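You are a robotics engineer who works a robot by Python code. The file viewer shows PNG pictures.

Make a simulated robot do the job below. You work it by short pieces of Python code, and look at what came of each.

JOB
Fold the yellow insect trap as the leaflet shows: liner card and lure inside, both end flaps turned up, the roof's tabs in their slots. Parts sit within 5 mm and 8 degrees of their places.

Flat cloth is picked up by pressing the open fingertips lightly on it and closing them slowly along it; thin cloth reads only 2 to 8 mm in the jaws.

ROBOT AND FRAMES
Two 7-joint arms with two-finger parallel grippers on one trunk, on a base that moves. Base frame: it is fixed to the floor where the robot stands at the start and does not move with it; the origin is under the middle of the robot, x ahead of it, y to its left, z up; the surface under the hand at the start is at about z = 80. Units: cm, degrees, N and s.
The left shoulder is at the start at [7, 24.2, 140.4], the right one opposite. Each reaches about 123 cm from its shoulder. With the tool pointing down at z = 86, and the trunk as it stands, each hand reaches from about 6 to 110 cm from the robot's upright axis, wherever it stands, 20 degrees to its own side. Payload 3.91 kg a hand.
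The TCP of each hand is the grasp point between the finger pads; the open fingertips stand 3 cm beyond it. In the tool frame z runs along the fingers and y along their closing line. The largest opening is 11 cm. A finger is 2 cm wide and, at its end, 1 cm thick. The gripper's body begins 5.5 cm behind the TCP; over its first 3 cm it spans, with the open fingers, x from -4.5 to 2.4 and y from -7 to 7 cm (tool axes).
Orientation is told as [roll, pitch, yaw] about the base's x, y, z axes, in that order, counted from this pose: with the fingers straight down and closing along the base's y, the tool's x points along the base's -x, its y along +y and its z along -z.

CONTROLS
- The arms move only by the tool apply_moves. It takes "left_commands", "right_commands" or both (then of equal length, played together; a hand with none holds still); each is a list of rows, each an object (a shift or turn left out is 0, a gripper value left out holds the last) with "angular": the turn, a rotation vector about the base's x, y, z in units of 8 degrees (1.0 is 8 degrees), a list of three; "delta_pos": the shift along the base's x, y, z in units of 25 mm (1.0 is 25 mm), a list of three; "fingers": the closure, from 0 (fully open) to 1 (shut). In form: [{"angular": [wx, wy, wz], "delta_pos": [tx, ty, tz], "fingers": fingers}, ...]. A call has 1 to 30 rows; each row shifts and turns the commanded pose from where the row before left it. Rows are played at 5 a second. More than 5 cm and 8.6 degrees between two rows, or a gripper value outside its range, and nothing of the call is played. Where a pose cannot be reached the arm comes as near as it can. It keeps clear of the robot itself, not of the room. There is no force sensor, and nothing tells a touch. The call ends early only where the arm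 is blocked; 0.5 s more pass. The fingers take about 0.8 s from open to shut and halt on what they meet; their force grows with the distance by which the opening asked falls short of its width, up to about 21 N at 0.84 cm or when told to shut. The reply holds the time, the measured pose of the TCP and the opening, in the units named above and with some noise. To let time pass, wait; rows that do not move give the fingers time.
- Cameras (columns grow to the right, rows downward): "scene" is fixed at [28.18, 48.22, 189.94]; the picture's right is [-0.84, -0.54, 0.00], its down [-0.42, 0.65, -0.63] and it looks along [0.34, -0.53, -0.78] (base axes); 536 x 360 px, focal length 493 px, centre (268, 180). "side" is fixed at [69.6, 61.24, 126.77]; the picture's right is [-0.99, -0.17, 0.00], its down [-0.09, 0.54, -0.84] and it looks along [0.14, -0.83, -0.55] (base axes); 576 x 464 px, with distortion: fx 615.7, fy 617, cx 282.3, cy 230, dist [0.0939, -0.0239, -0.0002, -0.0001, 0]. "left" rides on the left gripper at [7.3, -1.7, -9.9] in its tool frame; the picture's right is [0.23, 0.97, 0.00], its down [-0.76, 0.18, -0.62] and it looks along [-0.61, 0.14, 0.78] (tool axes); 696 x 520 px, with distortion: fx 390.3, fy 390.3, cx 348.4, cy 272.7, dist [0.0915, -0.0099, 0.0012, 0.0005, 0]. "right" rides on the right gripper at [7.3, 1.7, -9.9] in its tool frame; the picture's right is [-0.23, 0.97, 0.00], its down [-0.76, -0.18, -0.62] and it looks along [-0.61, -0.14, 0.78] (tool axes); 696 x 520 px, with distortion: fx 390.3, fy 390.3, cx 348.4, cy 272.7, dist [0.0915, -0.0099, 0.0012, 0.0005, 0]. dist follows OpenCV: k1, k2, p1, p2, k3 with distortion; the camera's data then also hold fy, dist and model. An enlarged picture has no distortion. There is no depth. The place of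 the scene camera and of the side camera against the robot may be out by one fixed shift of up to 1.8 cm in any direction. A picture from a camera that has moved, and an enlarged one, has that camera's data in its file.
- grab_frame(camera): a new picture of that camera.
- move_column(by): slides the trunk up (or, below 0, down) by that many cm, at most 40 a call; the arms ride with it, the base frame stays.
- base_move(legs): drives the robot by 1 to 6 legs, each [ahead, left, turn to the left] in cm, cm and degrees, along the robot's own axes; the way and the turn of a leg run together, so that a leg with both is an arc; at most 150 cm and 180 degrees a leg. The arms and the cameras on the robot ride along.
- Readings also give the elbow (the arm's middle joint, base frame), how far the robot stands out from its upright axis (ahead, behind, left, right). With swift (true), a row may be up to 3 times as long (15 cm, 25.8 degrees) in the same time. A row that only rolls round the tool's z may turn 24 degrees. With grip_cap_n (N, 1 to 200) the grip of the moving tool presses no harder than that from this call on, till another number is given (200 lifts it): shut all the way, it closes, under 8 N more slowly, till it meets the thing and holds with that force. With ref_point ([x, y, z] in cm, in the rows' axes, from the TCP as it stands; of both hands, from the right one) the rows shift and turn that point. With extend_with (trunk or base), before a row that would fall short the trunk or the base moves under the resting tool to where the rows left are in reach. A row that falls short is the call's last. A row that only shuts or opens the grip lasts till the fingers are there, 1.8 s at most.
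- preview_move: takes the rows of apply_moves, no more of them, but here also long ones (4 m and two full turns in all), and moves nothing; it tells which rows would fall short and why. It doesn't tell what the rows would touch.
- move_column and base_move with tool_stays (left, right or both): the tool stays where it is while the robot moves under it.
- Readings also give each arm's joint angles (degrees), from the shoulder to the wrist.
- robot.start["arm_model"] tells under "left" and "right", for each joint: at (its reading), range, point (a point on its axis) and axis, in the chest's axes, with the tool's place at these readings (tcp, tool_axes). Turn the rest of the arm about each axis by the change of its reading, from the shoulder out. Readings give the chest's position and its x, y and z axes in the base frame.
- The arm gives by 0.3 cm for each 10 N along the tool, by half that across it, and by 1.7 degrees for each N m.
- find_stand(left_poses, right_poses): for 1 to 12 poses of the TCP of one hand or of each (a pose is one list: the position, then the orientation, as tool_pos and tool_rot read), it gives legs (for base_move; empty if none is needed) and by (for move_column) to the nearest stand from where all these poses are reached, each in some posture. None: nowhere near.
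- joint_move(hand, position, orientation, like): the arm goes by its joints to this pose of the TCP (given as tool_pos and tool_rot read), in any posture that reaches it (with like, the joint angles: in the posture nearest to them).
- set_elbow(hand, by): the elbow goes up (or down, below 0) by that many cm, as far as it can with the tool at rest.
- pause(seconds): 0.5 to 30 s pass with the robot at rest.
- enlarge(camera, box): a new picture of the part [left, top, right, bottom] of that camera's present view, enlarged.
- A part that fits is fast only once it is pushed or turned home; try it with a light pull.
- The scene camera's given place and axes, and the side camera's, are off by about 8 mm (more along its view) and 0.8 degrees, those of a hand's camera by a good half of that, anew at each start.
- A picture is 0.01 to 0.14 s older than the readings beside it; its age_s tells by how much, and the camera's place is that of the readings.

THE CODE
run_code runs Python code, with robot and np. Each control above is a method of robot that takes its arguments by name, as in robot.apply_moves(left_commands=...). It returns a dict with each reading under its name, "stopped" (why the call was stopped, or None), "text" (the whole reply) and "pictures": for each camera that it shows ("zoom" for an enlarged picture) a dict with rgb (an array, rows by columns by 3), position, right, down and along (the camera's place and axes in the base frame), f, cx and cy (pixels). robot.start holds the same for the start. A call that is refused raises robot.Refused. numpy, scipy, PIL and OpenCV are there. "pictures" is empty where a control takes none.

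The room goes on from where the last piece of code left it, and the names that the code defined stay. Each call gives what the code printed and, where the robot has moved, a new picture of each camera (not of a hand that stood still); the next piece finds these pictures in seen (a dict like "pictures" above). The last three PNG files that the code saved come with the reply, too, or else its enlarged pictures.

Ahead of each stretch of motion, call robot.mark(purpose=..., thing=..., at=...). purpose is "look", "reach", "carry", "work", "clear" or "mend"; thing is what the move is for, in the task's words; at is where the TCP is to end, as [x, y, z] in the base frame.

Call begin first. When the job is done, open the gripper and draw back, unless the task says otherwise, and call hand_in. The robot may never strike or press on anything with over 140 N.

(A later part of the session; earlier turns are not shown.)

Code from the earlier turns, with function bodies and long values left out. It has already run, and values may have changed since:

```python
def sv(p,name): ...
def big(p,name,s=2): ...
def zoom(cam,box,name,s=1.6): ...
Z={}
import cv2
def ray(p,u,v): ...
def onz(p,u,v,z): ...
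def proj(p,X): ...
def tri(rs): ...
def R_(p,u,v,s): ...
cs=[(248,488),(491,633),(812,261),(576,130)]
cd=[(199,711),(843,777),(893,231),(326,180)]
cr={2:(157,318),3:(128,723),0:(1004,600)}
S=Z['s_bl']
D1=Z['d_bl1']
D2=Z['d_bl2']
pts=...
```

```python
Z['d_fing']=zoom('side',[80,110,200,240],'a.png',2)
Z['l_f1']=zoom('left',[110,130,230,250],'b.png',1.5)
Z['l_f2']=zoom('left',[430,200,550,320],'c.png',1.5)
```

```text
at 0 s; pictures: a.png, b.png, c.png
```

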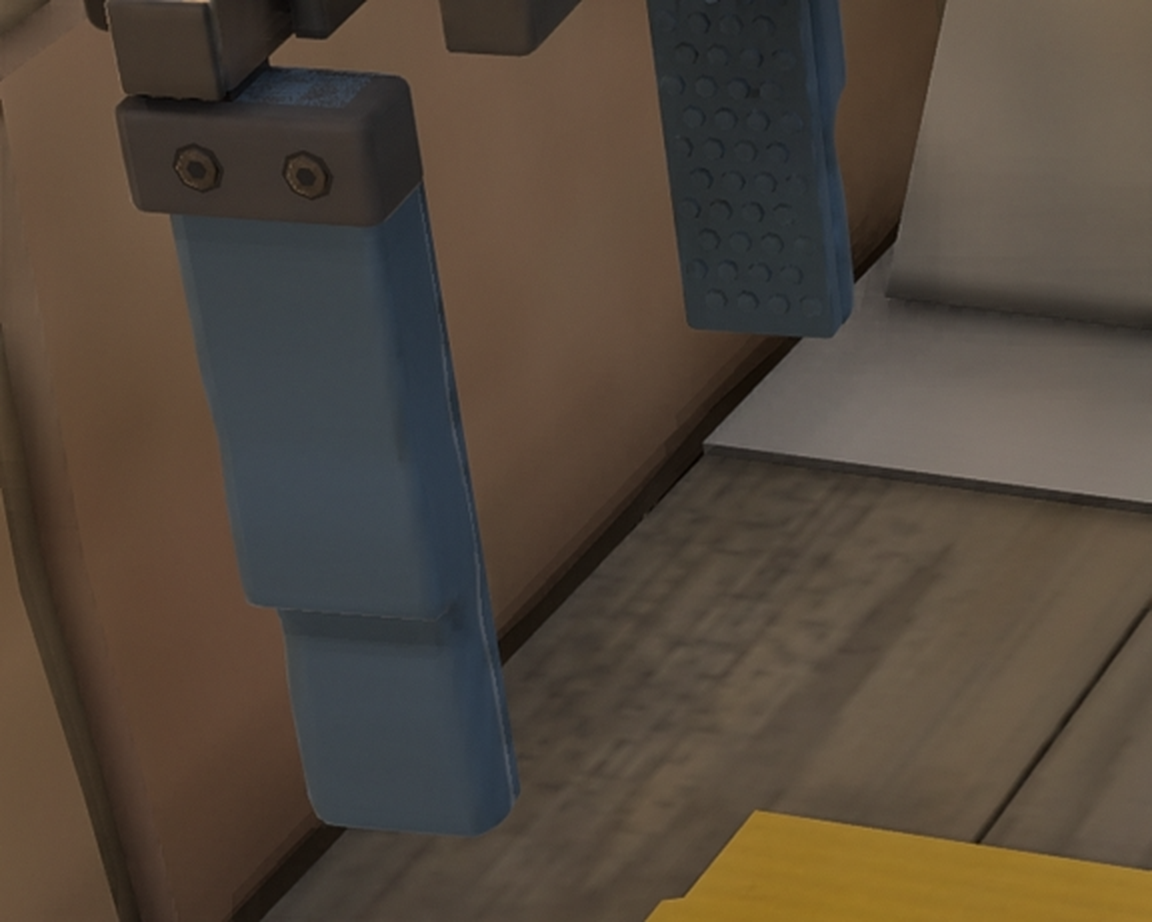

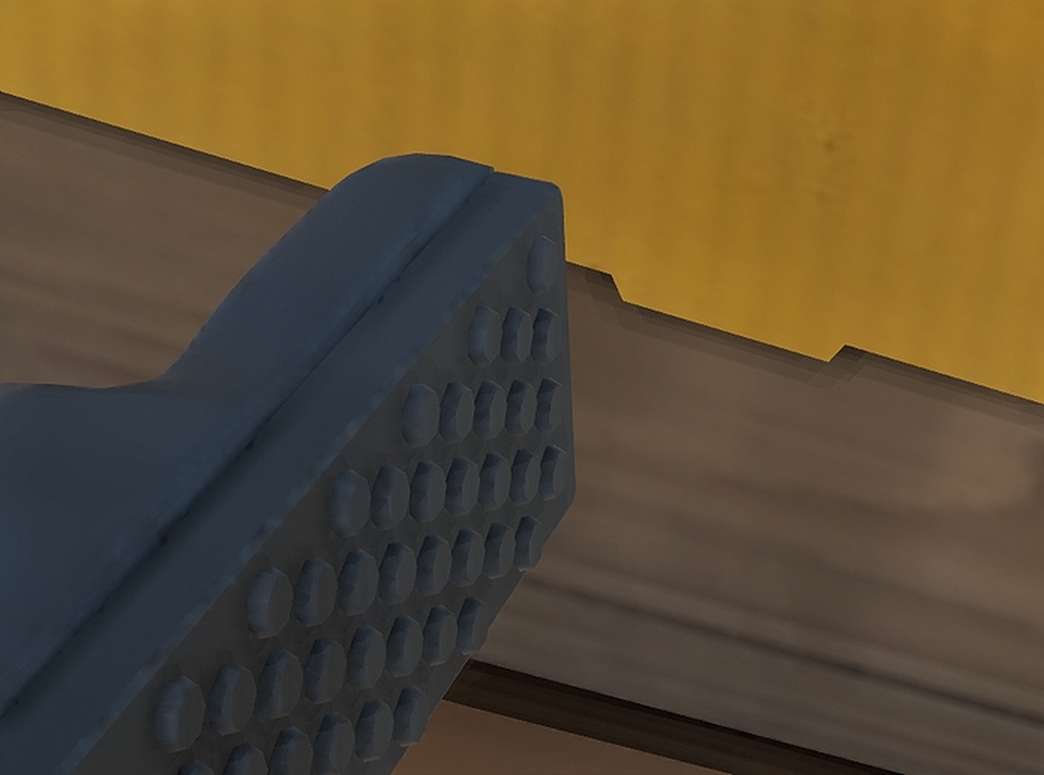

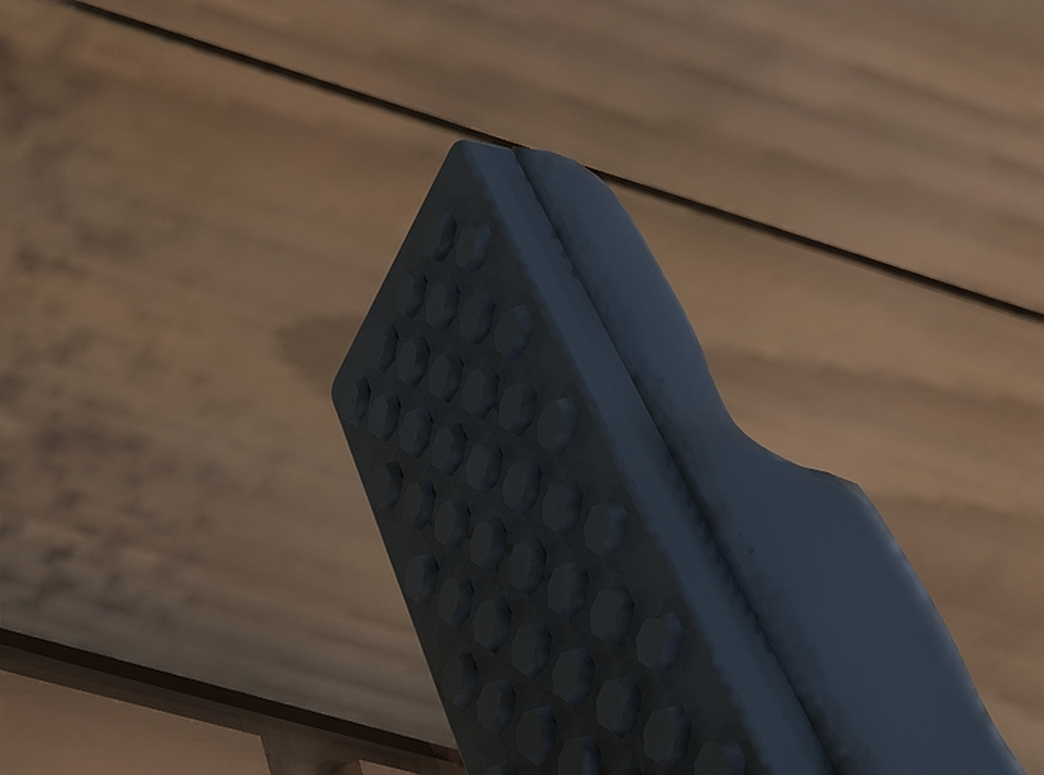

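```python
Z['s_fing']=zoom('scene',[355,70,425,130],'a.png',2)
Z['r_f1']=zoom('right',[140,190,260,310],'b.png',1.5)
Z['r_f2']=zoom('right',[470,120,590,240],'c.png',1.5)
```

```text
at 0 s; pictures: a.png, b.png, c.png
```

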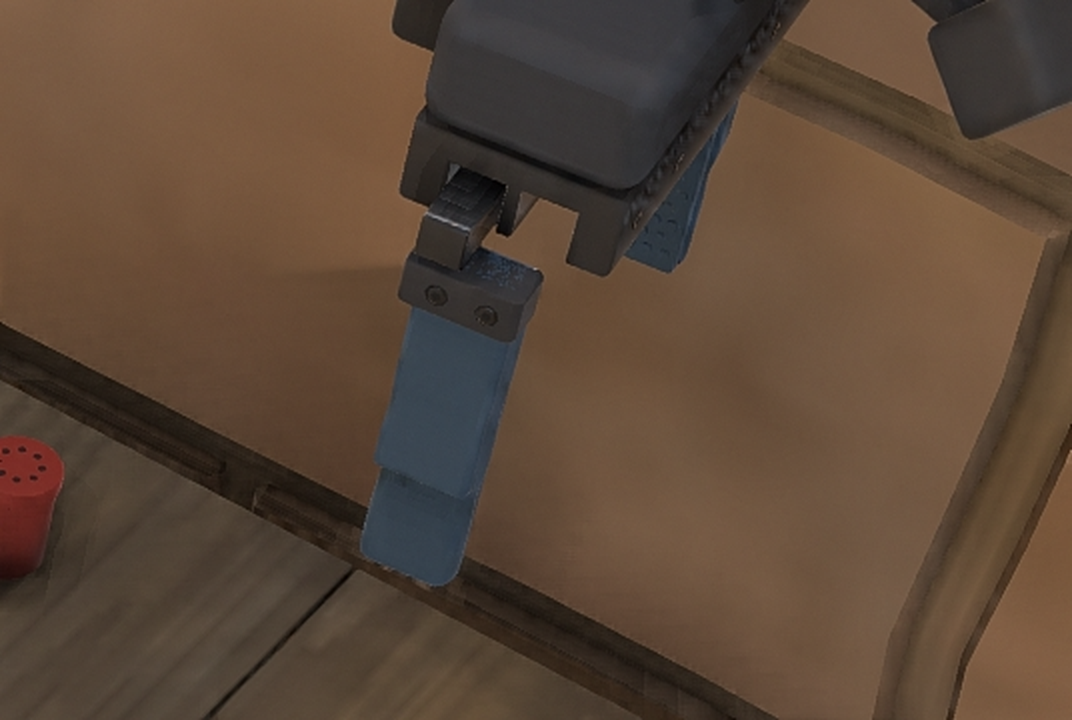

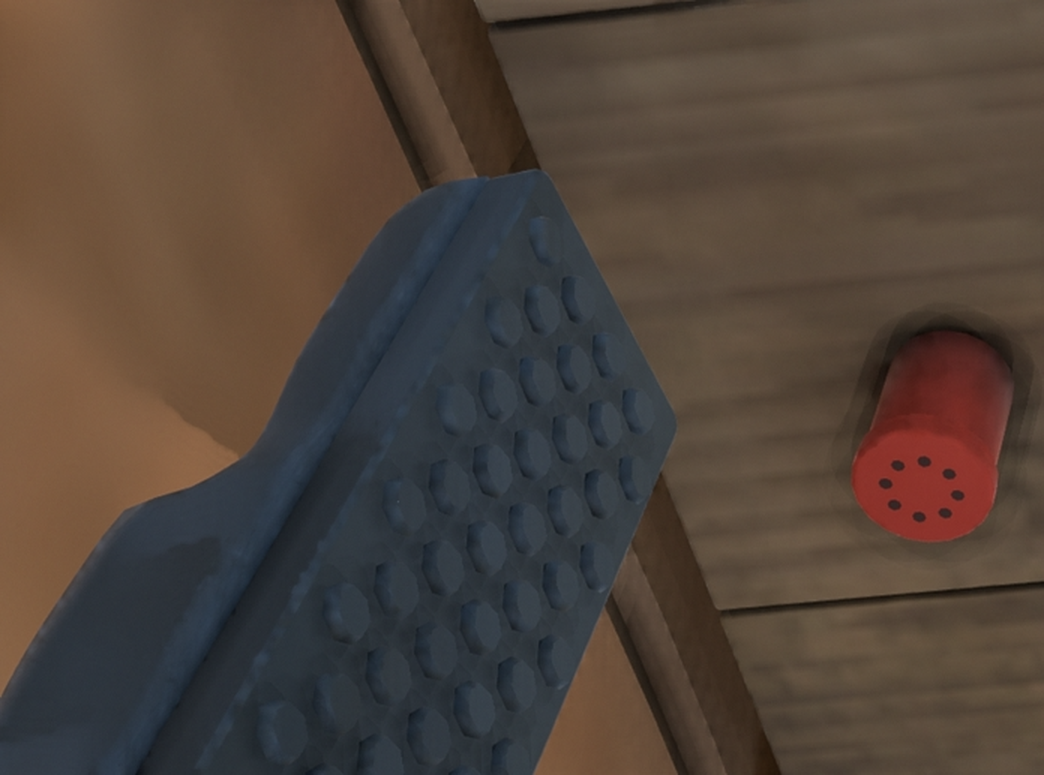

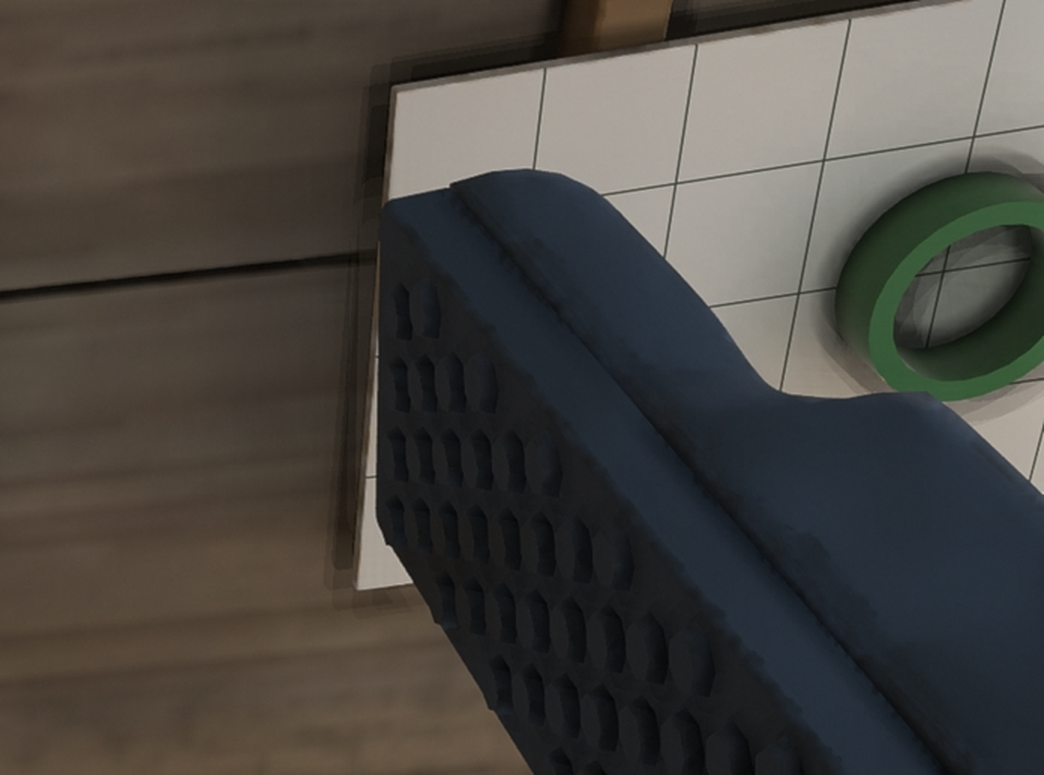

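```python
from scipy.spatial.transform import Rotation as Ro, Slerp
from scipy.optimize import least_squares
R0=np.diag([-1.,1,-1])
def Rm(rpy): return Ro.from_euler('xyz',rpy,degrees=True).as_matrix()@R0
def rpy(R): return Ro.from_matrix(R@R0).as_euler('xyz',degrees=True)
def rot(axis,deg): a=np.array(axis,float); return Ro.from_rotvec(a/np.linalg.norm(a)*np.radians(deg)).as_matrix()
def corr(p,c):
    q=dict(p); B=np.stack([p['right'],p['down'],p['along']],1).astype(float)
    U,_,Vt=np.linalg.svd(B);B=U@Vt
    B2=B@Ro.from_rotvec(np.radians(c[3:6])).as_matrix()
    q['position']=np.array(p['position'])+B@c[:3]; q['right'],q['down'],q['along']=B2.T
    return q
OBS=[] # cam,pic,uv,fun,sigma(px in pic)
def add(cam,p,uv,s,fun,sig_deg=0.03):
    OBS.append((cam,{k:v for k,v in p.items() if k!='rgb'},np.array([(uv[0]+.5)/s-.5,(uv[1]+.5)/s-.5]),fun,sig_deg))
P0=dict(zt=79.9,bx=76.0,by=4.5,ba=-6.3,zc=80.7,cx=67.0,cy=-29.6,ca=-3.3,Lf=13.55,L1=11.9,L2=11.9,W=10.95,W1=10.95,fh=3.1,fr0=1.25,fr1=10.75,ft0=2.9,ft1=9.0,s0=11.6,s1=12.2,sv0=4.1,sv1=7.7,tl=0.35,tv0=4.15,tv1=4.35,tv2=7.4,tv3=7.6,cw=4.,cl=8.,lx=70.5,ly=-58.,lz=83.,pw=1.0)
def BL(P,u,v,w=0,pre='b'):
    a=np.radians(P[pre+'a']); return np.array([P[pre+'x']+u*np.cos(a)-v*np.sin(a),P[pre+'y']+u*np.sin(a)+v*np.cos(a),P['zt' if pre!='c' else 'zc']+w])
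def bpt(k):
    def f(P):
        g={'nearL':(-P['Lf'],P['W']),'fLroot_n':(-P['fr1'],P['W']),'fLtip_n':(-P['ft1'],P['W']+P['fh']),'fLtip_f':(-P['ft0'],P['W']+P['fh']),'fLroot_f':(-P['fr0'],P['W']),'h1L':(0,P['W']),
        'sL_a':(-P['s1'],P['sv1']),'sL_b':(-P['s0'],P['sv1']),'sL_c':(-P['s0'],P['sv0']),'sL_d':(-P['s1'],P['sv0']),
        'sR_a':(-P['s1'],-P['sv0']),'sR_b':(-P['s0'],-P['sv0']),'sR_c':(-P['s0'],-P['sv1']),'sR_d':(-P['s1'],-P['sv1']),
        'farL':(P['L1']+P['L2'],P['W1']),'h2L':(P['L1'],P['W1'])}
        F=P['L1']+P['L2']
        g.update(tL0=(F,P['tv3']),tL1=(F+P['tl'],P['tv2']),tL2=(F+P['tl'],P['tv1']),tL3=(F,P['tv0']),tR0=(F,-P['tv0']),tR1=(F+P['tl'],-P['tv1']),tR2=(F+P['tl'],-P['tv2']),tR3=(F,-P['tv3']))
        if k in g: return g[k]
        u,v=g[k.replace('R','L')]; return (u,-v)
    return f
def bf(k,pre='b'):
    f=bpt(k); return lambda P: BL(P,*f(P),pre=pre)
for k,(a,b,D) in pts.items():
    sg=0.1 if k[0]=='h' else 0.02
    add('scene',S,a,2.4,bf(k),sg*1.3); add('side',D,b,2,bf(k),sg)
for k,uv in dict(farL=(879,686),h2L=(976,235),tL0=(753,651),tL1=(745,659),tL2=(628,624),tL3=(622,609),tR0=(267,505),tR1=(260,514),tR2=(127,474),tR3=(116,458)).items():
    add('left',Z['l_bl'],uv,1.6,bf(k),0.06)
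cc=[(1,1),(-1,1),(-1,-1),(1,-1)]
def cf(i): return lambda P: BL(P,cc[i][0]*P['cw'],cc[i][1]*P['cl'],pre='c')
for i in range(4):
    add('scene',Z['s_card'],cs[i],2,cf(i),0.02); add('side',Z['d_card'],cd[i],2,cf(i),0.02)
    if i in cr: add('right',Z['r_card'],cr[i],1.6,cf(i),0.06)
lf=lambda P: np.array([P['lx'],P['ly'],P['lz']])
add('right',Z['r_lure'],(438,410),1.3,lf,0.05); add('side',Z['d_lure'],(361,204),1.3,lf,0.02); add('scene',Z['s_fing'],(20,464),2,lf,0.03)
def tf(rd,h,x,y,z=3):
    T=np.array(rd[h+'_tool_pos']);R=Rm(rd[h+'_tool_rot'])
    return lambda P: T+R@np.array([x*P['pw'],y,z])
st=robot.start
for cam,p,s,h,L in [('left',Z['l_f1'],1.5,'left',[((563,186),1,-5.5),((577,497),-1,-5.5)]),('left',Z['l_f2'],1.5,'left',[((459,138),1,5.5),((329,393),-1,5.5)]),
  ('right',Z['r_f1'],1.5,'right',[((542,167),1,-5.5),((680,424),-1,-5.5)]),('right',Z['r_f2'],1.5,'right',[((381,203),1,5.5),((376,525),-1,5.5)]),
  ('side',Z['d_fing'],2,'left',[((686,328),-1,-5.5),((835,339),1,-5.5)]),('scene',Z['s_fing'],2,'right',[((671,273),1,-5.5)])]:
    for uv,x,y in L: add(cam,p,uv,s,tf(st,h,x,y),0.15 if cam in('left','right') else 0.06)
CAMS=['scene','side','left','right']
CAL={c:np.zeros(6) for c in CAMS}; PP=dict(P0)
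PRI={}
def solve(verbose=True):
    global PP
    keys=list(PP)
    x0=np.concatenate([[PP[k] for k in keys]]+[CAL[c] for c in CAMS])
    def un(x): return dict(zip(keys,x)),{c:x[len(keys)+6*i:len(keys)+6*i+6] for i,c in enumerate(CAMS)}
    def res(x):
        P,C=un(x);r=[];cache={}
        for cam,p,uv,fun,sg in OBS:
            key=(cam,tuple(p['position']),p['f'],p['cx'],p['cy'])
            if key not in cache: cache[key]=corr(p,C[cam])
            r+=list((proj(cache[key],fun(P))[0]-uv)/p['f']/np.radians(sg))
        for c in CAMS:
            s=np.array([.9,.9,1.1,.6,.6,.6]) if c in('scene','side') else np.array([.3,.3,.35,.35,.35,.35])
            r+=list(C[c]/s)
        for k,(m,s) in PRI.items(): r.append((P[k]-m)/s)
        return np.array(r)
    s=least_squares(res,x0,loss='soft_l1',f_scale=2)
    P,C=un(s.x); PP=P; CAL.update(C)
    sd=np.sqrt(np.diag(np.linalg.pinv(s.jac.T@s.jac)))
    if verbose:
        print({k:(round(float(P[k]),2),round(float(sd[i]),2)) for i,k in enumerate(keys)}); print(C); print('rms',np.sqrt(np.mean(s.fun**2)))
        rr=np.linalg.norm(s.fun[:2*len(OBS)].reshape(-1,2),axis=1); print([(i,OBS[i][0],round(rr[i],1)) for i in np.argsort(-rr)[:8]])
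solve()
```

```text
{'zt': (80.22, 0.09), 'bx': (76.32, 0.1), 'by': (4.24, 0.07), 'ba': (-6.28, 0.1), 'zc': (81.33, 0.09), 'cx': (67.19, 0.07), 'cy': (-29.86, 0.08), 'ca': (-3.32, 0.12), 'Lf': (13.61, 0.09), 'L1': (11.97, 0.1), 'L2': (11.71, 0.05), 'W': (11.02, 0.03), 'W1': (10.98, 0.03), 'fh': (3.15, 0.02), 'fr0': (1.26, 0.09), 'fr1': (10.8, 0.09), 'ft0': (2.92, 0.09), 'ft1': (9.07, 0.09), 's0': (11.62, 0.09), 's1': (12.23, 0.09), 'sv0': (4.15, 0.02), 'sv1': (7.81, 0.02), 'tl': (0.36, 0.02), 'tv0': (4.27, 0.02), 'tv1': (4.47, 0.02), 'tv2': (7.49, 0.02), 'tv3': (7.69, 0.02), 'cw': (3.99, 0.02), 'cl': (7.97, 0.02), 'lx': (70.6, 0.13), 'ly': (-63.49, 0.14), 'lz': (83.12, 0.14), 'pw': (0.96, 0.01)}
{'scene': array([-1.06, -0.7 , -0.38, -0.03,  0.35, -0.74]), 'side': array([-0.3 , -0.66, -0.64,  0.05,  0.07,  0.34]), 'left': array([ 0.64, -0.24, -0.12, -0.15, -0.33,  0.17]), 'right': array([-0.04,  0.28,  0.08, -0.29, -0.2 , -0.3 ])}
rms 0.6814469404159161
[(np.int64(5), 'side', np.float64(3.3)), (np.int64(0), 'scene', np.float64(2.8)), (np.int64(10), 'scene', np.float64(2.5)), (np.int64(11), 'side', np.float64(2.4)), (np.int64(58), 'scene', np.float64(2.2)), (np.int64(1), 'side', np.float64(2.1)), (np.int64(22), 'scene', np.float64(1.7)), (np.int64(54), 'scene', np.float64(1.5))]
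at 0 s; pictures: none, as the robot has not moved
```

```python
def C(p,cam): return corr(p,CAL[cam])
sp=st['pictures']; zt=79.92
r_=C(sp['right'],'right'); l_=C(sp['left'],'left'); s_=C(sp['scene'],'scene'); d_=C(sp['side'],'side')
print('table right edge',onz(r_,137,52,zt),onz(r_,192,192,zt),onz(r_,247,352,zt),'front',onz(r_,490,0,zt))
print('scene table corner',onz(s_,408,134,zt),onz(s_,290,68,zt),onz(s_,230,338,zt))
print('back edge',onz(l_,165,234,zt),onz(l_,355,282,zt),onz(l_,600,340,zt))
print('gap',onz(l_,357,282,zt),onz(l_,490,0,zt),onz(l_,502,0,zt))
print('hotel',onz(l_,610,180,zt),onz(l_,680,108,zt))
print('leaflet bottom',onz(s_,233,177,zt),onz(s_,318,103,zt),onz(d_,268,187,zt),onz(d_,160,174,zt))
print('leaflet top L',tri([ray(s_,185,85),ray(d_,160,10)]))
for n,uv in dict(tl=(185,85),tr=(286,15)).items(): print(n,[onz(s_,*uv,z) for z in (98,101,104)])
print('wall joints right', tri([R_(C(Z['s_fing'],'scene'),1055,235,2),ray(r_,0,250)]))
zoom('scene',[300,0,470,200],'a.png',2); zoom('right',[0,0,300,400],'b.png',1.5); zoom('side',[300,20,520,140],'c.png',2)
```

```text
table right edge [ 50.03 -66.81  79.92] [ 62.2  -68.55  79.92] [ 87.03 -72.74  79.92] front [ 52.86 -39.06  79.92]
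scene table corner [ 50.53 -67.31  79.92] [ 98.33 -74.43  79.92] [58.79 16.49 79.92]
back edge [108.16   3.57  79.92] [110.16  24.8   79.92] [112.53  57.93  79.92]
gap [110.1   25.03  79.92] [81.95 28.08 79.92] [81.78 28.92 79.92]
hotel [92.45 45.33 79.92] [85.72 46.6  79.92]
leaflet bottom [ 86.02 -22.67  79.92] [ 81.09 -64.03  79.92] [ 86.31 -22.81  79.92] [104.65 -24.3   79.92]
leaflet top L (array([101.41, -24.4 , 105.77]), [0.07, 0.07])
tl [array([107.92, -31.05,  98.  ]), array([105.37, -28.48, 101.  ]), array([102.82, -25.9 , 104.  ])]
tr [array([102.63, -77.26,  98.  ]), array([100.25, -73.19, 101.  ]), array([ 97.88, -69.12, 104.  ])]
wall joints right (array([ 43.29, -38.35, 123.77]), [1.29, 1.29])
at 0 s; pictures: a.png, b.png, c.png
```

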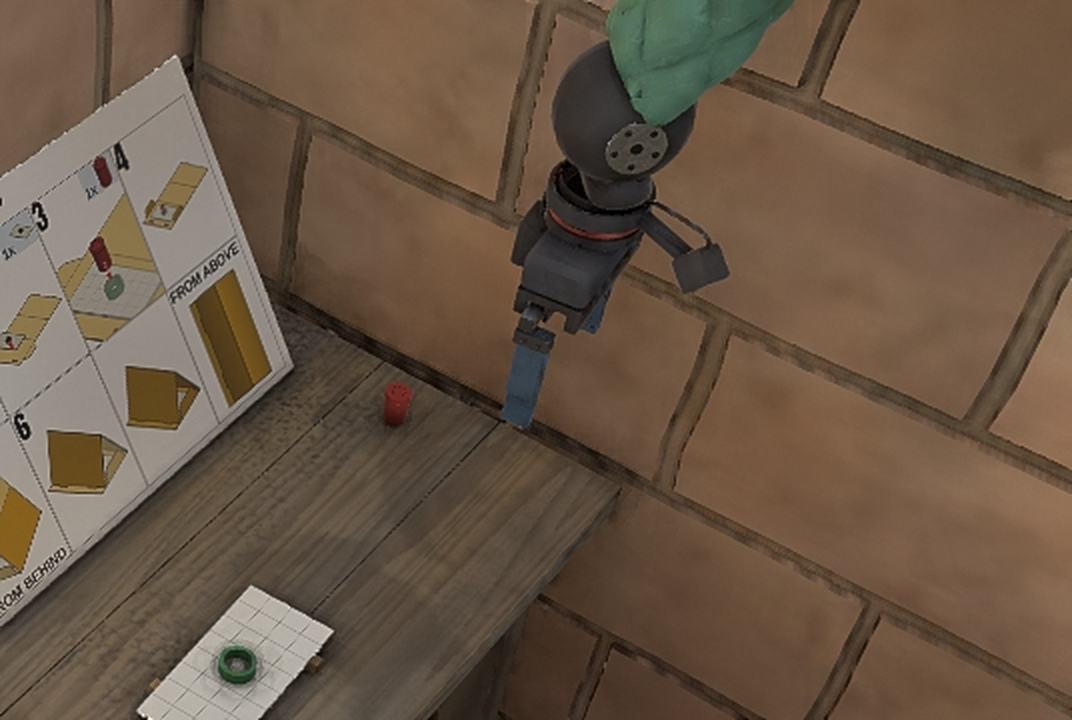

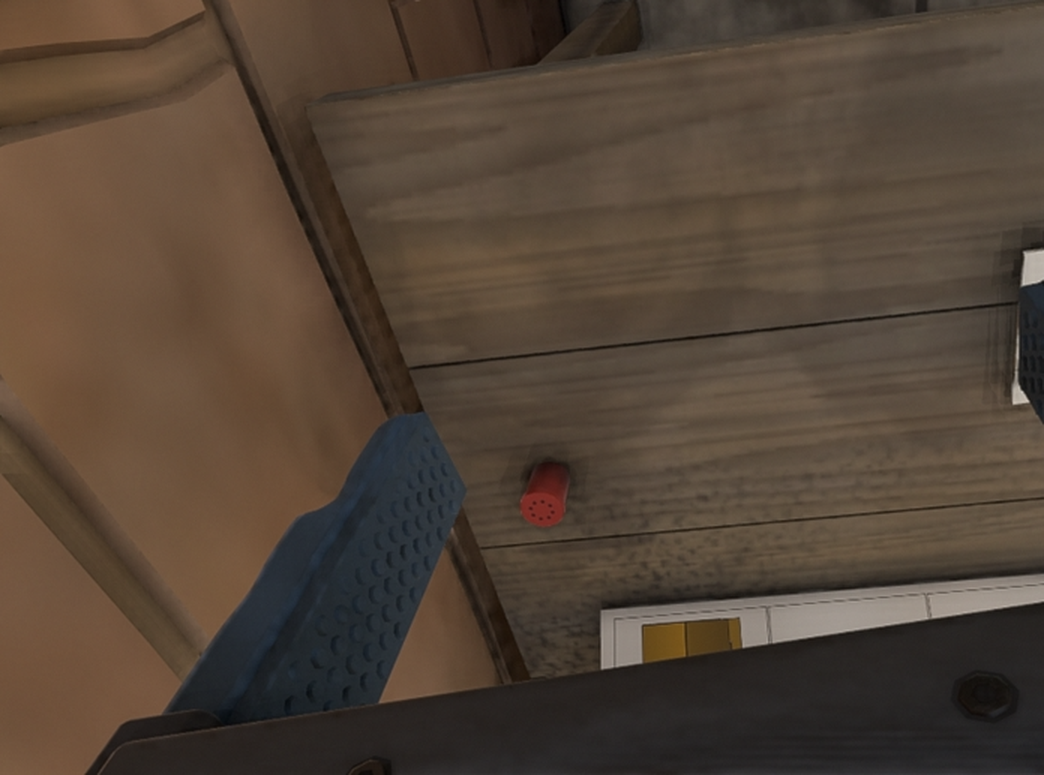

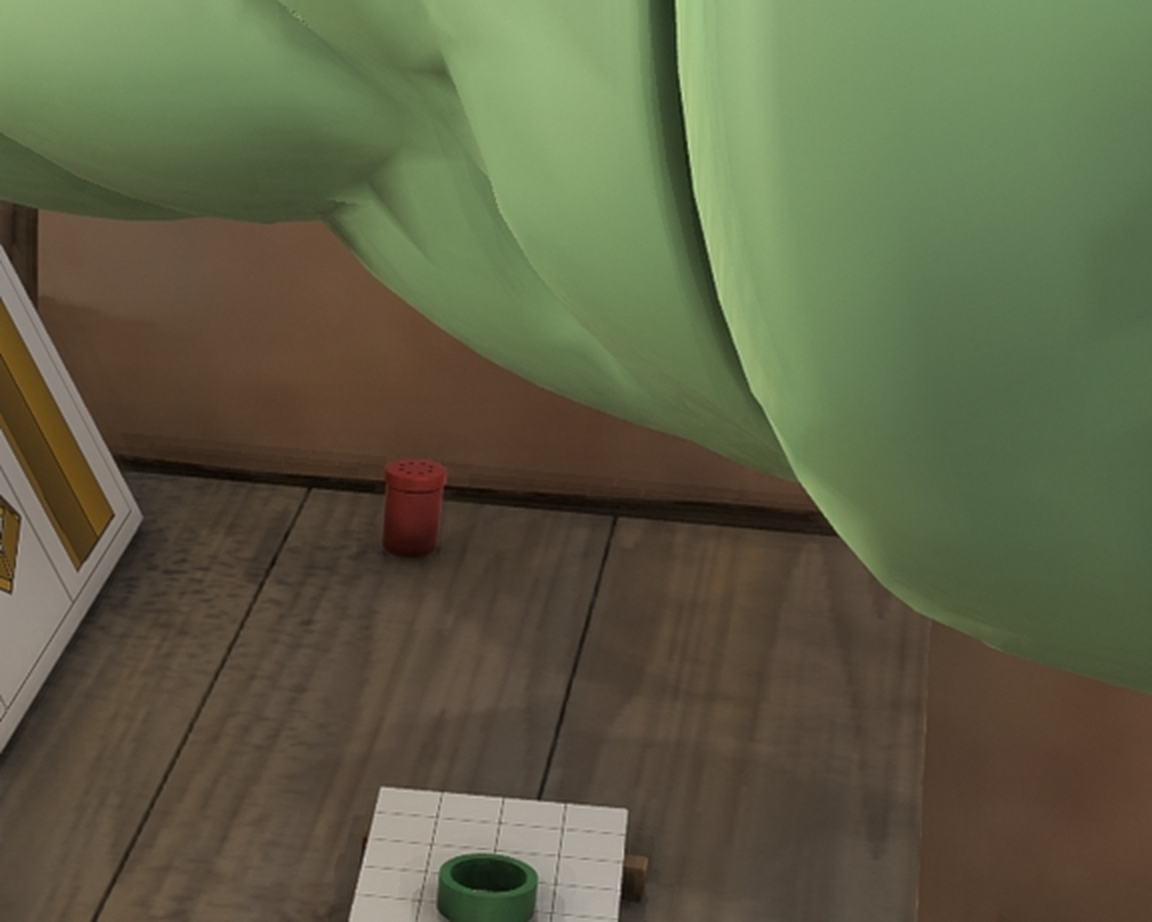

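```python
AM=st['arm_model']; RD=st
CMD={h:[np.array(st[h+'_tool_pos'],float),Rm(st[h+'_tool_rot']),0.0] for h in('left','right')}
def fk(h,q,rd=None):
    rd=rd or RD; m=AM[h]; T=np.eye(4); pts_=[]; ax=[]
    for i in range(7):
        p=np.array(m['point'][i]);a=np.array(m['axis'][i]);R=rot(a,q[i]-m['at'][i])
        pts_.append(T[:3,:3]@p+T[:3,3]); ax.append(T[:3,:3]@a)
        Ti=np.eye(4);Ti[:3,:3]=R;Ti[:3,3]=p-R@p;T=T@Ti
    Cx=np.array(rd['chest axes']).T;c=np.array(rd['chest position'])
    tcp=Cx@(T[:3,:3]@np.array(m['tcp'])+T[:3,3])+c; R=Cx@T[:3,:3]@np.array(m['tool_axes']).T
    return tcp,R,np.array([Cx@p+c for p in pts_])
def ik(h,pos,R,q0,w=0.02,rd=None):
    rg=np.array(AM[h]['range']); q0=np.clip(np.array(q0,float),rg[:,0]+.01,rg[:,1]-.01)
    def f(q):
        t,Rr,_=fk(h,q,rd); return np.concatenate([(t-pos)*3,np.degrees(Ro.from_matrix(Rr@R.T).as_rotvec())*1.5,(q-q0)*w])
    s=least_squares(f,q0,bounds=(rg[:,0],rg[:,1])); return s.x,np.linalg.norm(s.fun[:6])
def fw(w): return float(np.clip(1-w/11.,0,1))
def path(h,wps,v=3.5,w=7.,ease=True,start=None,n=None):
    """wps: list of (pos,R,finger); returns list of poses per row"""
    p0,Rr,f0=start or CMD[h]; Ps=[np.array(p0)];Rs=[Rr];Fs=[f0]
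    for p,R,f in wps:
        Ps.append(np.array(p,float) if p is not None else Ps[-1]);Rs.append(R if R is not None else Rs[-1]);Fs.append(f if f is not None else Fs[-1])
    d=[max(np.linalg.norm(Ps[i+1]-Ps[i])/v,np.degrees(Ro.from_matrix(Rs[i+1]@Rs[i].T).magnitude())/w,1e-3) for i in range(len(wps))]
    s=np.concatenate([[0],np.cumsum(d)]); N=n or int(np.ceil(s[-1]*(1.25 if ease else 1)-1e-6))
    t=np.arange(1,N+1)/N
    if ease:
        a=0.2; t=np.where(t<a,t*t/(2*a),np.where(t>1-a,1-a-(1-t)**2/(2*a),t-a/2))/(1-a)
    t=np.clip(t*s[-1],0,s[-1]); sl=Slerp(s,Ro.from_matrix(np.array(Rs)))
    Ps=np.array(Ps)
    return [(np.array([np.interp(x,s,Ps[:,k]) for k in range(3)]),sl(x).as_matrix(),float(np.interp(x,s,Fs))) for x in t]
def curve(p0,c1,c2,p1,R_0,R_1,f0,f1,n=16,fr=(0,0.8),rr=(0,0.85)):
    sl=Slerp([0,1],Ro.from_matrix(np.array([R_0,R_1])));o=[]
    for t in np.linspace(0,1,n+1)[1:]:
        p=(1-t)**3*np.array(p0)+3*(1-t)**2*t*np.array(c1)+3*(1-t)*t*t*np.array(c2)+t**3*np.array(p1)
        o.append((p,sl(np.clip((t-rr[0])/(rr[1]-rr[0]),0,1)).as_matrix(),f0+(f1-f0)*float(np.clip((t-fr[0])/(fr[1]-fr[0]),0,1))))
    return o
def rows(h,poses,start=None):
    p,R,f=start or CMD[h];o=[]
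    for p2,R2,f2 in poses:
        o.append(dict(delta_pos=list(map(float,(p2-p)/2.5)),angular=list(map(float,np.degrees(Ro.from_matrix(R2@R.T).as_rotvec())/8)),fingers=float(f2)));p,R=p2,R2
    return o
def show(r):
    print('t',r['t'],'stopped',r['stopped'])
    for h in('left','right'):
        if h+'_tool_pos' in r:
            e=np.array(r[h+'_tool_pos'])-CMD[h][0]; er=np.degrees(Ro.from_matrix(Rm(r[h+'_tool_rot'])@CMD[h][1].T).as_rotvec())
            print(h,r[h+'_tool_pos'],r[h+'_tool_rot'],'w',r[h+'_width'],'err',e,er,'q',r[h+'_joint angles'],'el',r[h+'_elbow'])
    print('chest',r.get('chest position'),r.get('stands out'))
def pad(L,R):
    n=max(len(L),len(R)); return L+[L[-1]]*(n-len(L)),R+[R[-1]]*(n-len(R))
def go(left=None,right=None,**kw):
    global RD
    if left and right: left,right=pad(left,right)
    n=len(left or right)
    for i in range(0,n,30):
        a={}
        if left: a['left_commands']=rows('left',left[i:i+30])
        if right: a['right_commands']=rows('right',right[i:i+30])
        r=robot.apply_moves(**a,**kw); RD=r
        if left: CMD['left']=list(left[i:i+30][-1])
        if right: CMD['right']=list(right[i:i+30][-1])
        if r['stopped']: print(r['text']);break
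    show(r); return r
def prev(left=None,right=None):
    if left and right: left,right=pad(left,right)
    a={}
    if left: a['left_commands']=rows('left',left[:30])
    if right: a['right_commands']=rows('right',right[:30])
    r=robot.preview_move(**a); print(r['text']); return r
def sim(h,poses,step=2):
    q=np.array(RD[h+'_joint angles'])
    for i,(p,R,f) in enumerate(poses):
        q,e=ik(h,p,R,q)
        if i%step==0 or i==len(poses)-1: print(i,p,q.round(0),round(e,2),'el',fk(h,q)[2][3])
    return q
Rc=Rm([0,0,PP['ca']]); ring=np.array([PP['cx'],PP['cy'],PP['zc']])
p0=CMD['right'][0]; p1=ring+[0,0,3+5]
pl=path('right',curve(p0,p0+[4,8,-2],p1+[0,0,8],p1,CMD['right'][1],Rc,0,fw(5.2)))
r=prev(right=pl); print(r.keys()); sim('right',pl)
```

```text
right hand would fall short: row 10, 11, 12 (row 10: joint 1, 2 at its end (1 is at the shoulder); short by 2.3 cm and 0.0 degrees; another posture of the arm reaches the last pose; with extend_with the robot looks for a place from which the rows are in reach)
dict_keys(['stopped', 'text', 'right hand would fall short', 'pictures'])
0 [ 54.8  -49.58 106.61] [-38. 142. -11. 123. 111. -22.  33.] 0.0 el [ 36.2  -57.92 171.35]
2 [ 57.19 -45.26 105.08] [-44. 147.  -6. 122. 112. -20.  39.] 0.0 el [ 40.87 -54.01 170.61]
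4 [ 60.3  -40.18 102.46] [-50. 147.   2. 120. 105. -23.  51.] 0.01 el [ 44.19 -53.54 166.96]
6 [ 63.32 -35.53  99.1 ] [-57. 147.  11. 116.  99. -27.  59.] 0.01 el [ 47.48 -53.07 162.24]
8 [ 65.97 -31.62  94.66] [-65. 147.  19. 111.  95. -31.  65.] 0.0 el [ 50.42 -52.65 156.35]
10 [ 67.14 -29.93  90.  ] [-66. 147.  18. 111.  93. -27.  66.] 13.39 el [ 50.53 -52.7  155.94]
11 [ 67.19 -29.86  89.33] [-66. 147.  18. 111.  92. -26.  67.] 15.17 el [ 50.52 -52.72 155.93]
at 0 s; pictures: scene, side
```

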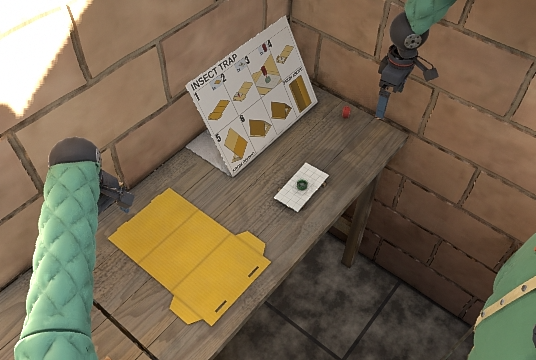

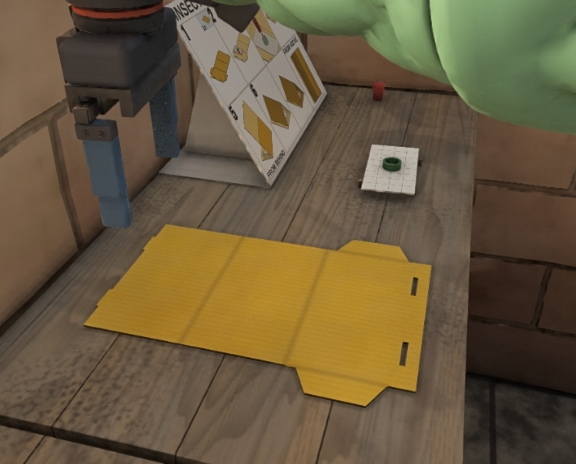

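```python
def Bf(u,v,w=0): return BL(PP,u,v,w)
Rb=rot([0,0,1],PP['ba']); U=Rb[:,0];V=Rb[:,1];Wz=np.array([0,0,1.])
def TR(z,y):
    z=np.array(z,float);z/=np.linalg.norm(z);y=np.array(y,float);y=y-z*(y@z);y/=np.linalg.norm(y); return np.stack([np.cross(y,z),y,z],1)
def dphi(a): return np.cos(np.radians(a))*U+np.sin(np.radians(a))*Wz
def best(h,pos,R,q0,rd):
    rg=np.array(AM[h]['range']).copy()
    if h=='right': rg[1,0]=100
    mid=rg.mean(1);half=(rg[:,1]-rg[:,0])/2
    def f(q):
        t,Rr,_=fk(h,q,rd); m=np.minimum(q-rg[:,0],rg[:,1]-q)
        return np.concatenate([(t-pos)*3,np.degrees(Ro.from_matrix(Rr@R.T).as_rotvec())*1.5,np.maximum(0,20-m)*0.05,(q-q0)*0.003])
    s=least_squares(f,np.clip(q0,rg[:,0]+.1,rg[:,1]-.1),bounds=(rg[:,0],rg[:,1]),max_nfev=60)
    q=s.x; return q,np.linalg.norm(s.fun[:6]),np.minimum(q-rg[:,0],rg[:,1]-q).min()
Rd=Rb@R0
RP={'ring':(ring+[0,0,3.2],Rc),'place':(Bf(-6,0,3.5),Rd),'lure':(np.array([70.6,-63.5,84.5]),Rd),'holdR':(Bf(-6,-6,3),rot(U,20)@Rd),'flapR':(Bf(-6,-11,2.7),Rd),'corner':(Bf(-13,-12,2),rot(U,45)@Rd)}
LP={'flapL':(Bf(-6,11,2.7),Rd),'holdL':(Bf(-6,6,3),rot(U,-20)@Rd),'far':(Bf(20,0,2.7),rot(Wz,-90)@Rd),'carry':(Bf(-15,0,14),rot(V,-70)@rot(Wz,-90)@Rd),'side1':(Bf(-9,10,11),TR(-V+0.3*dphi(170),dphi(260))),'side2':(Bf(-8,10,7.5),TR(-V+0.3*dphi(240),dphi(330)))}
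for dx,dy,dz in [(12.7,20.3,-17.5),(8,20,-24),(10,24,-24),(5,24,-28)]:
    rd=dict(st); rd['chest position']=np.array(st['chest position'])+[dx,dy,dz]; print(dx,dy,dz)
    for h,PS in(('right',RP),('left',LP)):
        q=np.array(st[h+'_joint angles'])
        for k,(p,R) in PS.items():
            q,e,m=best(h,p,R,q,rd); print('  ',k,q.round(0),round(e,1),'m',round(m),fk(h,q,rd)[2][3].round(0), R[:,0].round(1))
```

```text
12.7 20.3 -17.5
   ring [-42. 127.  -2. 121.  92. -34.  48.] 0.0 m 20 [ 44. -47. 145.] [-1.   0.1  0. ]
   place [-66. 147.  35. 126.  83. -44.  92.] 5.2 m 0 [ 64. -32. 139.] [-1.   0.1  0. ]
   lure [-40. 119. -15.  87. 131. -40. -10.] 0.0 m 19 [ 39. -52. 140.] [-1.   0.1  0. ]
   holdR [-63. 138.  26. 126.  85. -22.  79.] 0.0 m 3 [ 58. -39. 139.] [-1.   0.1 -0. ]
   flapR [-63. 139.  27. 126.  80. -43.  84.] 0.0 m 3 [ 59. -38. 139.] [-1.   0.1  0. ]
   corner [-64. 118.  18. 129. 146. -10.  -0.] 0.0 m 2 [ 45. -51. 132.] [-1.   0.1 -0. ]
   flapL [ 64.  26. -85. 114.  65. -93.  80.] 0.0 m 22 [ 65.  65. 101.] [-1.   0.1  0. ]
   holdL [ 57.  27. -79. 115.  66. -78.  76.] 0.0 m 29 [62. 66. 97.] [-1.   0.1  0. ]
   far [ 73.   5. -88.  69.  74. -85. -32.] 0.0 m 28 [ 72.  45. 107.] [0.1 1.  0. ]
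   carry [ 106.  -10. -130.  132.   30. -107.   58.] 0.0 m 8 [ 71.  32. 135.] [ 0.1  1.  -0. ]
   side1 [  89.   34. -127.  110.   30.   48.  135.] 0.0 m 20 [ 66.  72. 120.] [-0.9  0.4  0.2]
   side2 [  82.   39. -116.  113.    1.   26.   91.] 0.0 m 31 [ 63.  76. 115.] [-0.4  0.3 -0.8]
8 20 -24
   ring [-37. 127.   2. 119. 102. -42.  40.] 0.0 m 20 [ 38. -47. 140.] [-1.   0.1  0. ]
   place [-64. 146.  41. 121.  93. -51.  83.] 0.0 m 1 [ 58. -32. 134.] [-1.   0.1  0. ]
   lure [-37. 119. -10.  84. 129. -48.  -7.] 0.0 m 19 [ 34. -52. 135.] [-1.   0.1  0. ]
   holdR [-58. 137.  30. 123. 103. -28.  64.] 0.0 m 8 [ 51. -40. 135.] [-1.   0.1 -0. ]
   flapR [-59. 138.  31. 123.  92. -48.  75.] 0.0 m 7 [ 52. -39. 135.] [-1.   0.1  0. ]
   corner [-56. 119.  20. 128. 146. -16.   7.] 0.0 m 10 [ 40. -51. 129.] [-1.   0.1 -0. ]
   flapL [ 69.  26. -83. 111.  72. -95.  77.] 0.0 m 20 [62. 65. 99.] [-1.   0.1  0. ]
   holdL [ 63.  27. -76. 112.  73. -80.  74.] 0.0 m 32 [60. 65. 94.] [-1.   0.1  0. ]
   far [ 77.   3. -85.  63.  77. -88. -36.] 0.0 m 26 [ 68.  43. 105.] [0.1 1.  0. ]
   carry [ 114.   -6. -127.  132.   33.  -99.   55.] 0.0 m 12 [ 65.  36. 136.] [ 0.1  1.  -0. ]
   side1 [  95.   33. -127.  108.   32.   51.  140.] 0.0 m 20 [ 62.  72. 118.] [-0.9  0.4  0.2]
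   side2 [  89.   39. -117.  111.    4.   29.   96.] 0.0 m 30 [ 59.  75. 114.] [-0.4  0.3 -0.8]
10 24 -24
   ring [-33. 127.  -6. 119. 104. -39.  35.] 0.0 m 20 [ 38. -44. 142.] [-1.   0.1  0. ]
   place [-62. 143.  37. 124.  91. -50.  82.] 0.0 m 4 [ 58. -31. 135.] [-1.   0.1  0. ]
   lure [-36. 119. -14.  81. 133. -48. -14.] 0.0 m 19 [ 35. -48. 135.] [-1.   0.1  0. ]
   holdR [-55. 133.  25. 125. 103. -28.  60.] 0.0 m 11 [ 50. -39. 136.] [-1.   0.1 -0. ]
   flapR [-55. 134.  27. 125.  90. -47.  72.] 0.0 m 11 [ 51. -38. 136.] [-1.   0.1  0. ]
   corner [-50. 115.  12. 129. 146. -20.   3.] 0.0 m 15 [ 37. -49. 129.] [-1.   0.1 -0. ]
   flapL [ 69.  22. -84. 111.  72. -95.  81.] 0.0 m 20 [65. 65. 99.] [-1.   0.1  0. ]
   holdL [ 63.  23. -78. 112.  72. -80.  78.] 0.0 m 32 [63. 66. 94.] [-1.   0.1  0. ]
   far [ 77.  -0. -86.  63.  77. -88. -34.] 0.0 m 23 [ 70.  45. 105.] [0.1 1.  0. ]
   carry [ 113.   -9. -124.  130.   36. -101.   54.] 0.0 m 14 [ 67.  36. 135.] [ 0.1  1.  -0. ]
   side1 [ 33.  27. -47. 110. 125. -59.  31.] 0.0 m 34 [46. 70. 76.] [-0.9  0.4  0.2]
   side2 [ 33.  28. -48. 113. 103. -59. -23.] 0.0 m 31 [46. 71. 77.] [-0.4  0.3 -0.8]
5 24 -28
   ring [-33. 127.   0. 114. 110. -45.  30.] 0.0 m 20 [ 33. -43. 138.] [-1.   0.1  0. ]
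   place [-60. 143.  40. 119.  99. -53.  75.] 0.0 m 4 [ 52. -31. 132.] [-1.   0.1  0. ]
   lure [-39. 119.  -5.  76. 131. -55. -12.] 0.0 m 19 [ 32. -47. 130.] [-1.   0.1  0. ]
   holdR [-54. 134.  29. 120. 113. -33.  52.] 0.0 m 12 [ 45. -38. 133.] [-1.   0.1 -0. ]
   flapR [-54. 134.  31. 120.  98. -51.  65.] 0.0 m 12 [ 46. -38. 133.] [-1.   0.1  0. ]
   corner [-49. 116.  18. 125. 146. -25.   7.] 0.0 m 16 [ 33. -48. 126.] [-1.   0.1 -0. ]
   flapL [ 74.  22. -83. 106.  76. -95.  77.] 0.0 m 20 [62. 65. 98.] [-1.   0.1  0. ]
   holdL [ 67.  22. -76. 107.  77. -81.  74.] 0.0 m 34 [60. 65. 93.] [-1.   0.1  0. ]
   far [ 81.  -3. -86.  53.  80. -88. -40.] 0.0 m 20 [ 65.  41. 104.] [0.1 1.  0. ]
   carry [ 115.   -4. -122.  128.   35.  -96.   47.] 0.0 m 16 [ 62.  42. 133.] [ 0.1  1.  -0. ]
   side1 [ 35.  22. -41. 105. 123. -65.  35.] 0.0 m 39 [44. 66. 72.] [-0.9  0.4  0.2]
   side2 [ 36.  24. -42. 108. 103. -65. -21.] 0.0 m 36 [44. 68. 73.] [-0.4  0.3 -0.8]
at 0 s; pictures: none, as the robot has not moved
```

```python
for dx,dy,hd,dz in [(6,20,10,-17),(6,20,10,-24),(8,22,12,-17),(8,20,16,-17)]:
    rd=dict(st); Rz=rot(Wz,hd); rd['chest position']=Rz@np.array(st['chest position'])+[dx,dy,dz]; rd['chest axes']=(Rz@np.array(st['chest axes']).T).T; print(dx,dy,hd,dz,'right rides to',Rz@np.array(st['right_tool_pos'])+[dx,dy,dz])
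    for h,PS in(('right',RP),('left',LP)):
        q=np.array(st[h+'_joint angles'])
        for k,(p,R) in PS.items():
            q,e,m=best(h,p,R,q,rd); print('  ',k,q.round(0),round(e,1),'m',round(m),fk(h,q,rd)[2][3].round(0))
print(robot.find_stand(right_poses=[list(p)+list(rpy(R)) for p,R in RP.values()])['text'])
```

```text
6 20 10 -17 right rides to [ 68.38 -19.93  89.78]
   ring [-36. 127. -16. 118. 101. -28.  42.] 0.0 m 20 [ 46. -42. 147.]
   place [-64. 140.  29. 121.  86. -43.  89.] 0.0 m 2 [ 62. -28. 139.]
   lure [-35. 118. -29.  82. 144. -38. -18.] 0.0 m 18 [ 41. -48. 141.]
   holdR [-57. 132.  16. 123.  95. -19.  69.] 0.0 m 9 [ 57. -36. 140.]
   flapR [-57. 132.  18. 123.  84. -40.  80.] 0.0 m 9 [ 57. -35. 141.]
   corner [-54. 109.   9. 126. 147. -14.  -1.] 0.0 m 9 [ 42. -50. 131.]
   flapL [ 66.  14. -87. 100.  67. -91.  69.] 0.0 m 24 [ 55.  63. 102.]
   holdL [ 60.  15. -80. 100.  70. -78.  65.] 0.0 m 37 [53. 63. 97.]
   far [ 75. -15. -90.  42.  77. -82. -48.] 0.0 m 8 [ 60.  36. 110.]
   carry [  95.   -5. -122.  123.   15. -100.   37.] 0.0 m 15 [ 63.  46. 126.]
   side1 [ 32.  15. -47.  95. 123. -73.  25.] 0.0 m 38 [36. 62. 80.]
   side2 [ 32.  17. -47.  99. 103. -71. -34.] 0.0 m 40 [36. 63. 80.]
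6 20 10 -24 right rides to [ 68.38 -19.93  82.78]
   ring [-24. 127. -20. 120. 106. -35.  37.] 0.0 m 20 [ 41. -43. 144.]
   place [-58. 137.  31. 124.  92. -49.  85.] 0.0 m 8 [ 59. -31. 136.]
   lure [-23. 119. -34.  84. 140. -43. -15.] 0.0 m 19 [ 38. -48. 138.]
   holdR [-49. 129.  16. 126. 102. -26.  64.] 0.0 m 17 [ 52. -39. 137.]
   flapR [-49. 129.  19. 126.  90. -46.  75.] 0.0 m 17 [ 53. -38. 136.]
   corner [-36. 111.  -3. 130. 146. -17.   4.] 0.0 m 11 [ 40. -50. 129.]
   flapL [ 71.  14. -84. 103.  72. -95.  70.] 0.0 m 20 [57. 64. 99.]
   holdL [ 64.  15. -78. 103.  74. -82.  67.] 0.0 m 33 [54. 64. 94.]
   far [ 79. -14. -89.  46.  80. -85. -46.] 0.0 m 9 [ 62.  38. 107.]
   carry [ 104.   -5. -118.  127.   23.  -98.   38.] 0.0 m 17 [ 62.  46. 127.]
   side1 [ 34.  14. -44.  99. 121. -73.  32.] 0.0 m 37 [38. 61. 74.]
   side2 [ 34.  15. -44. 103. 102. -73. -27.] 0.0 m 38 [38. 62. 74.]
8 22 12 -17 right rides to [ 71.74 -15.73  89.78]
   ring [-31. 127. -25. 119. 102. -24.  39.] 0.0 m 20 [ 48. -39. 149.]
   place [-61. 137.  24. 125.  82. -42.  91.] 0.0 m 5 [ 64. -28. 140.]
   lure [-27. 116. -38.  82. 145. -38. -21.] 0.0 m 16 [ 42. -46. 141.]
   holdR [-53. 129.   9. 125.  91. -17.  71.] 0.0 m 13 [ 58. -35. 141.]
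   flapR [-53. 129.  11. 126.  81. -38.  82.] 0.0 m 13 [ 58. -35. 141.]
   corner [-47. 123. -12. 127.  49.  18. 100.] 0.0 m 17 [ 53. -40. 141.]
   flapL [ 66.  11. -88. 100.  66. -92.  70.] 0.0 m 23 [ 57.  64. 102.]
   holdL [ 60.  11. -81. 101.  69. -79.  66.] 0.0 m 34 [54. 64. 97.]
   far [ 74. -18. -90.  42.  76. -82. -47.] 0.0 m 5 [ 61.  37. 110.]
   carry [  89.   -6. -118.  122.   12. -103.   30.] 0.0 m 12 [ 64.  49. 120.]
   side1 [ 30.  11. -47.  96. 118. -75.  27.] 0.0 m 34 [36. 61. 78.]
   side2 [ 30.  13. -48. 100.  99. -72. -32.] 0.0 m 36 [36. 63. 79.]
8 20 16 -17 right rides to [ 74.21 -13.19  89.78]
   ring [-27. 127. -31. 121. 100. -22.  43.] 0.0 m 20 [ 50. -39. 150.]
   place [-59. 135.  22. 127.  81. -42.  95.] 0.0 m 7 [ 66. -28. 140.]
   lure [-18. 115. -49.  85. 145. -36. -21.] 0.0 m 15 [ 43. -47. 142.]
   holdR [-50. 127.   4. 127.  84. -16.  79.] 0.0 m 16 [ 60. -35. 142.]
   flapR [-50. 128.   7. 128.  79. -37.  86.] 0.0 m 16 [ 60. -34. 142.]
   corner [-44. 122. -17. 129.  59.  19.  89.] 0.0 m 15 [ 55. -40. 141.]
   flapL [ 66.   8. -88.  99.  66. -92.  68.] 0.0 m 23 [ 55.  63. 102.]
   holdL [ 60.   9. -82.  99.  70. -79.  64.] 0.0 m 32 [52. 63. 97.]
   far [ 73. -22. -90.  39.  75. -82. -50.] 0.0 m 1 [ 60.  35. 110.]
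   carry [  82.   -4. -114.  123.    5. -102.   20.] 0.0 m 13 [ 61.  53. 114.]
   side1 [ 24.   2. -37.  94. 108. -88.  31.] 0.0 m 25 [32. 51. 75.]
   side2 [ 25.   5. -40.  98.  92. -83. -33.] 0.0 m 28 [32. 54. 76.]
legs: []
by: 0.0
at 0 s; pictures: scene, side
```

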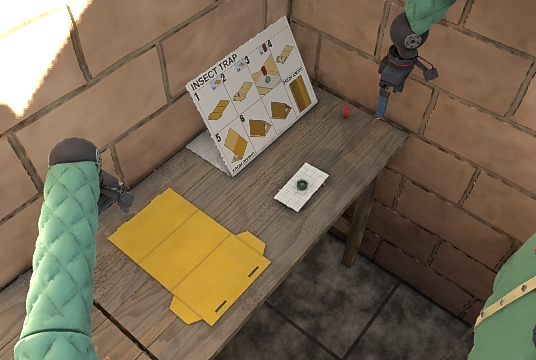

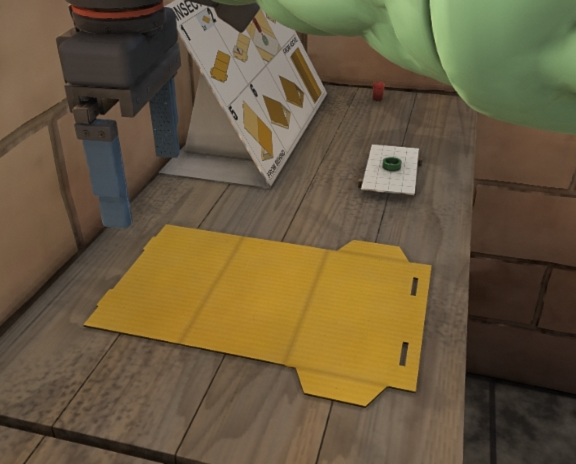

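```python
def sync(r,hs=('left','right')):
    global RD; RD=r
    for h in hs: CMD[h]=[np.array(r[h+'_tool_pos'],float),Rm(r[h+'_tool_rot']),CMD[h][2]]
robot.mark(purpose='reach',thing='liner card',at=[66.7,-23.5,106.8])
r=robot.base_move(legs=[[9,21.6,5]],tool_stays='left'); print(r['text']); sync(r)
if not r['stopped']:
    r=robot.move_column(by=-23,tool_stays='both'); print(r['text']); sync(r)
```

```text
t: 5.1
left_tool_pos: [89.05, 18.38, 105.36]
left_tool_rot: [0.2, 0.0, 0.2]
left_width: 11.0
left_joint angles: [72.1, 15.5, -81.6, 86.0, 72.0, -91.9, 64.1]
left_elbow: [62.6, 61.67, 124.34]
right_tool_pos: [66.81, -23.46, 106.93]
right_tool_rot: [0.2, 0.1, 5.0]
right_width: 11.01
right_joint angles: [-36.2, 142.7, -13.0, 125.1, 110.2, -21.2, 34.0]
right_elbow: [48.08, -32.57, 172.38]
trunk travel left (down, up): [-84.9, 9.1]
robot x, y, heading: [8.27, 21.89, 5.0]
stands out: [85.6, 27.0, 43.1, 67.2]
chest position: [9.68, 21.57, 140.29]
chest axes: [[0.9961, 0.0875, -0.0098], [-0.0874, 0.9962, 0.0024], [0.0099, -0.0015, 0.9999]]
t: 9.1
left_tool_pos: [89.11, 18.29, 105.46]
left_tool_rot: [0.2, 0.0, 0.2]
left_width: 11.0
left_joint angles: [84.1, 14.7, -73.4, 87.6, 82.9, -104.6, 66.3]
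left_elbow: [65.31, 61.31, 112.95]
right_tool_pos: [66.81, -23.57, 107.0]
right_tool_rot: [0.2, 0.1, 5.0]
right_width: 11.01
right_joint angles: [-6.7, 140.4, -12.9, 126.3, 128.0, -48.4, 18.7]
right_elbow: [28.63, -36.13, 157.97]
trunk travel left (down, up): [-61.9, 32.1]
robot x, y, heading: [8.27, 21.87, 5.0]
stands out: [85.9, 27.0, 42.8, 69.2]
chest position: [9.37, 21.32, 117.32]
chest axes: [[0.9961, 0.0873, -0.0087], [-0.0873, 0.9962, 0.0033], [0.009, -0.0025, 1.0]]
at 9 s; pictures: scene, right, side
```

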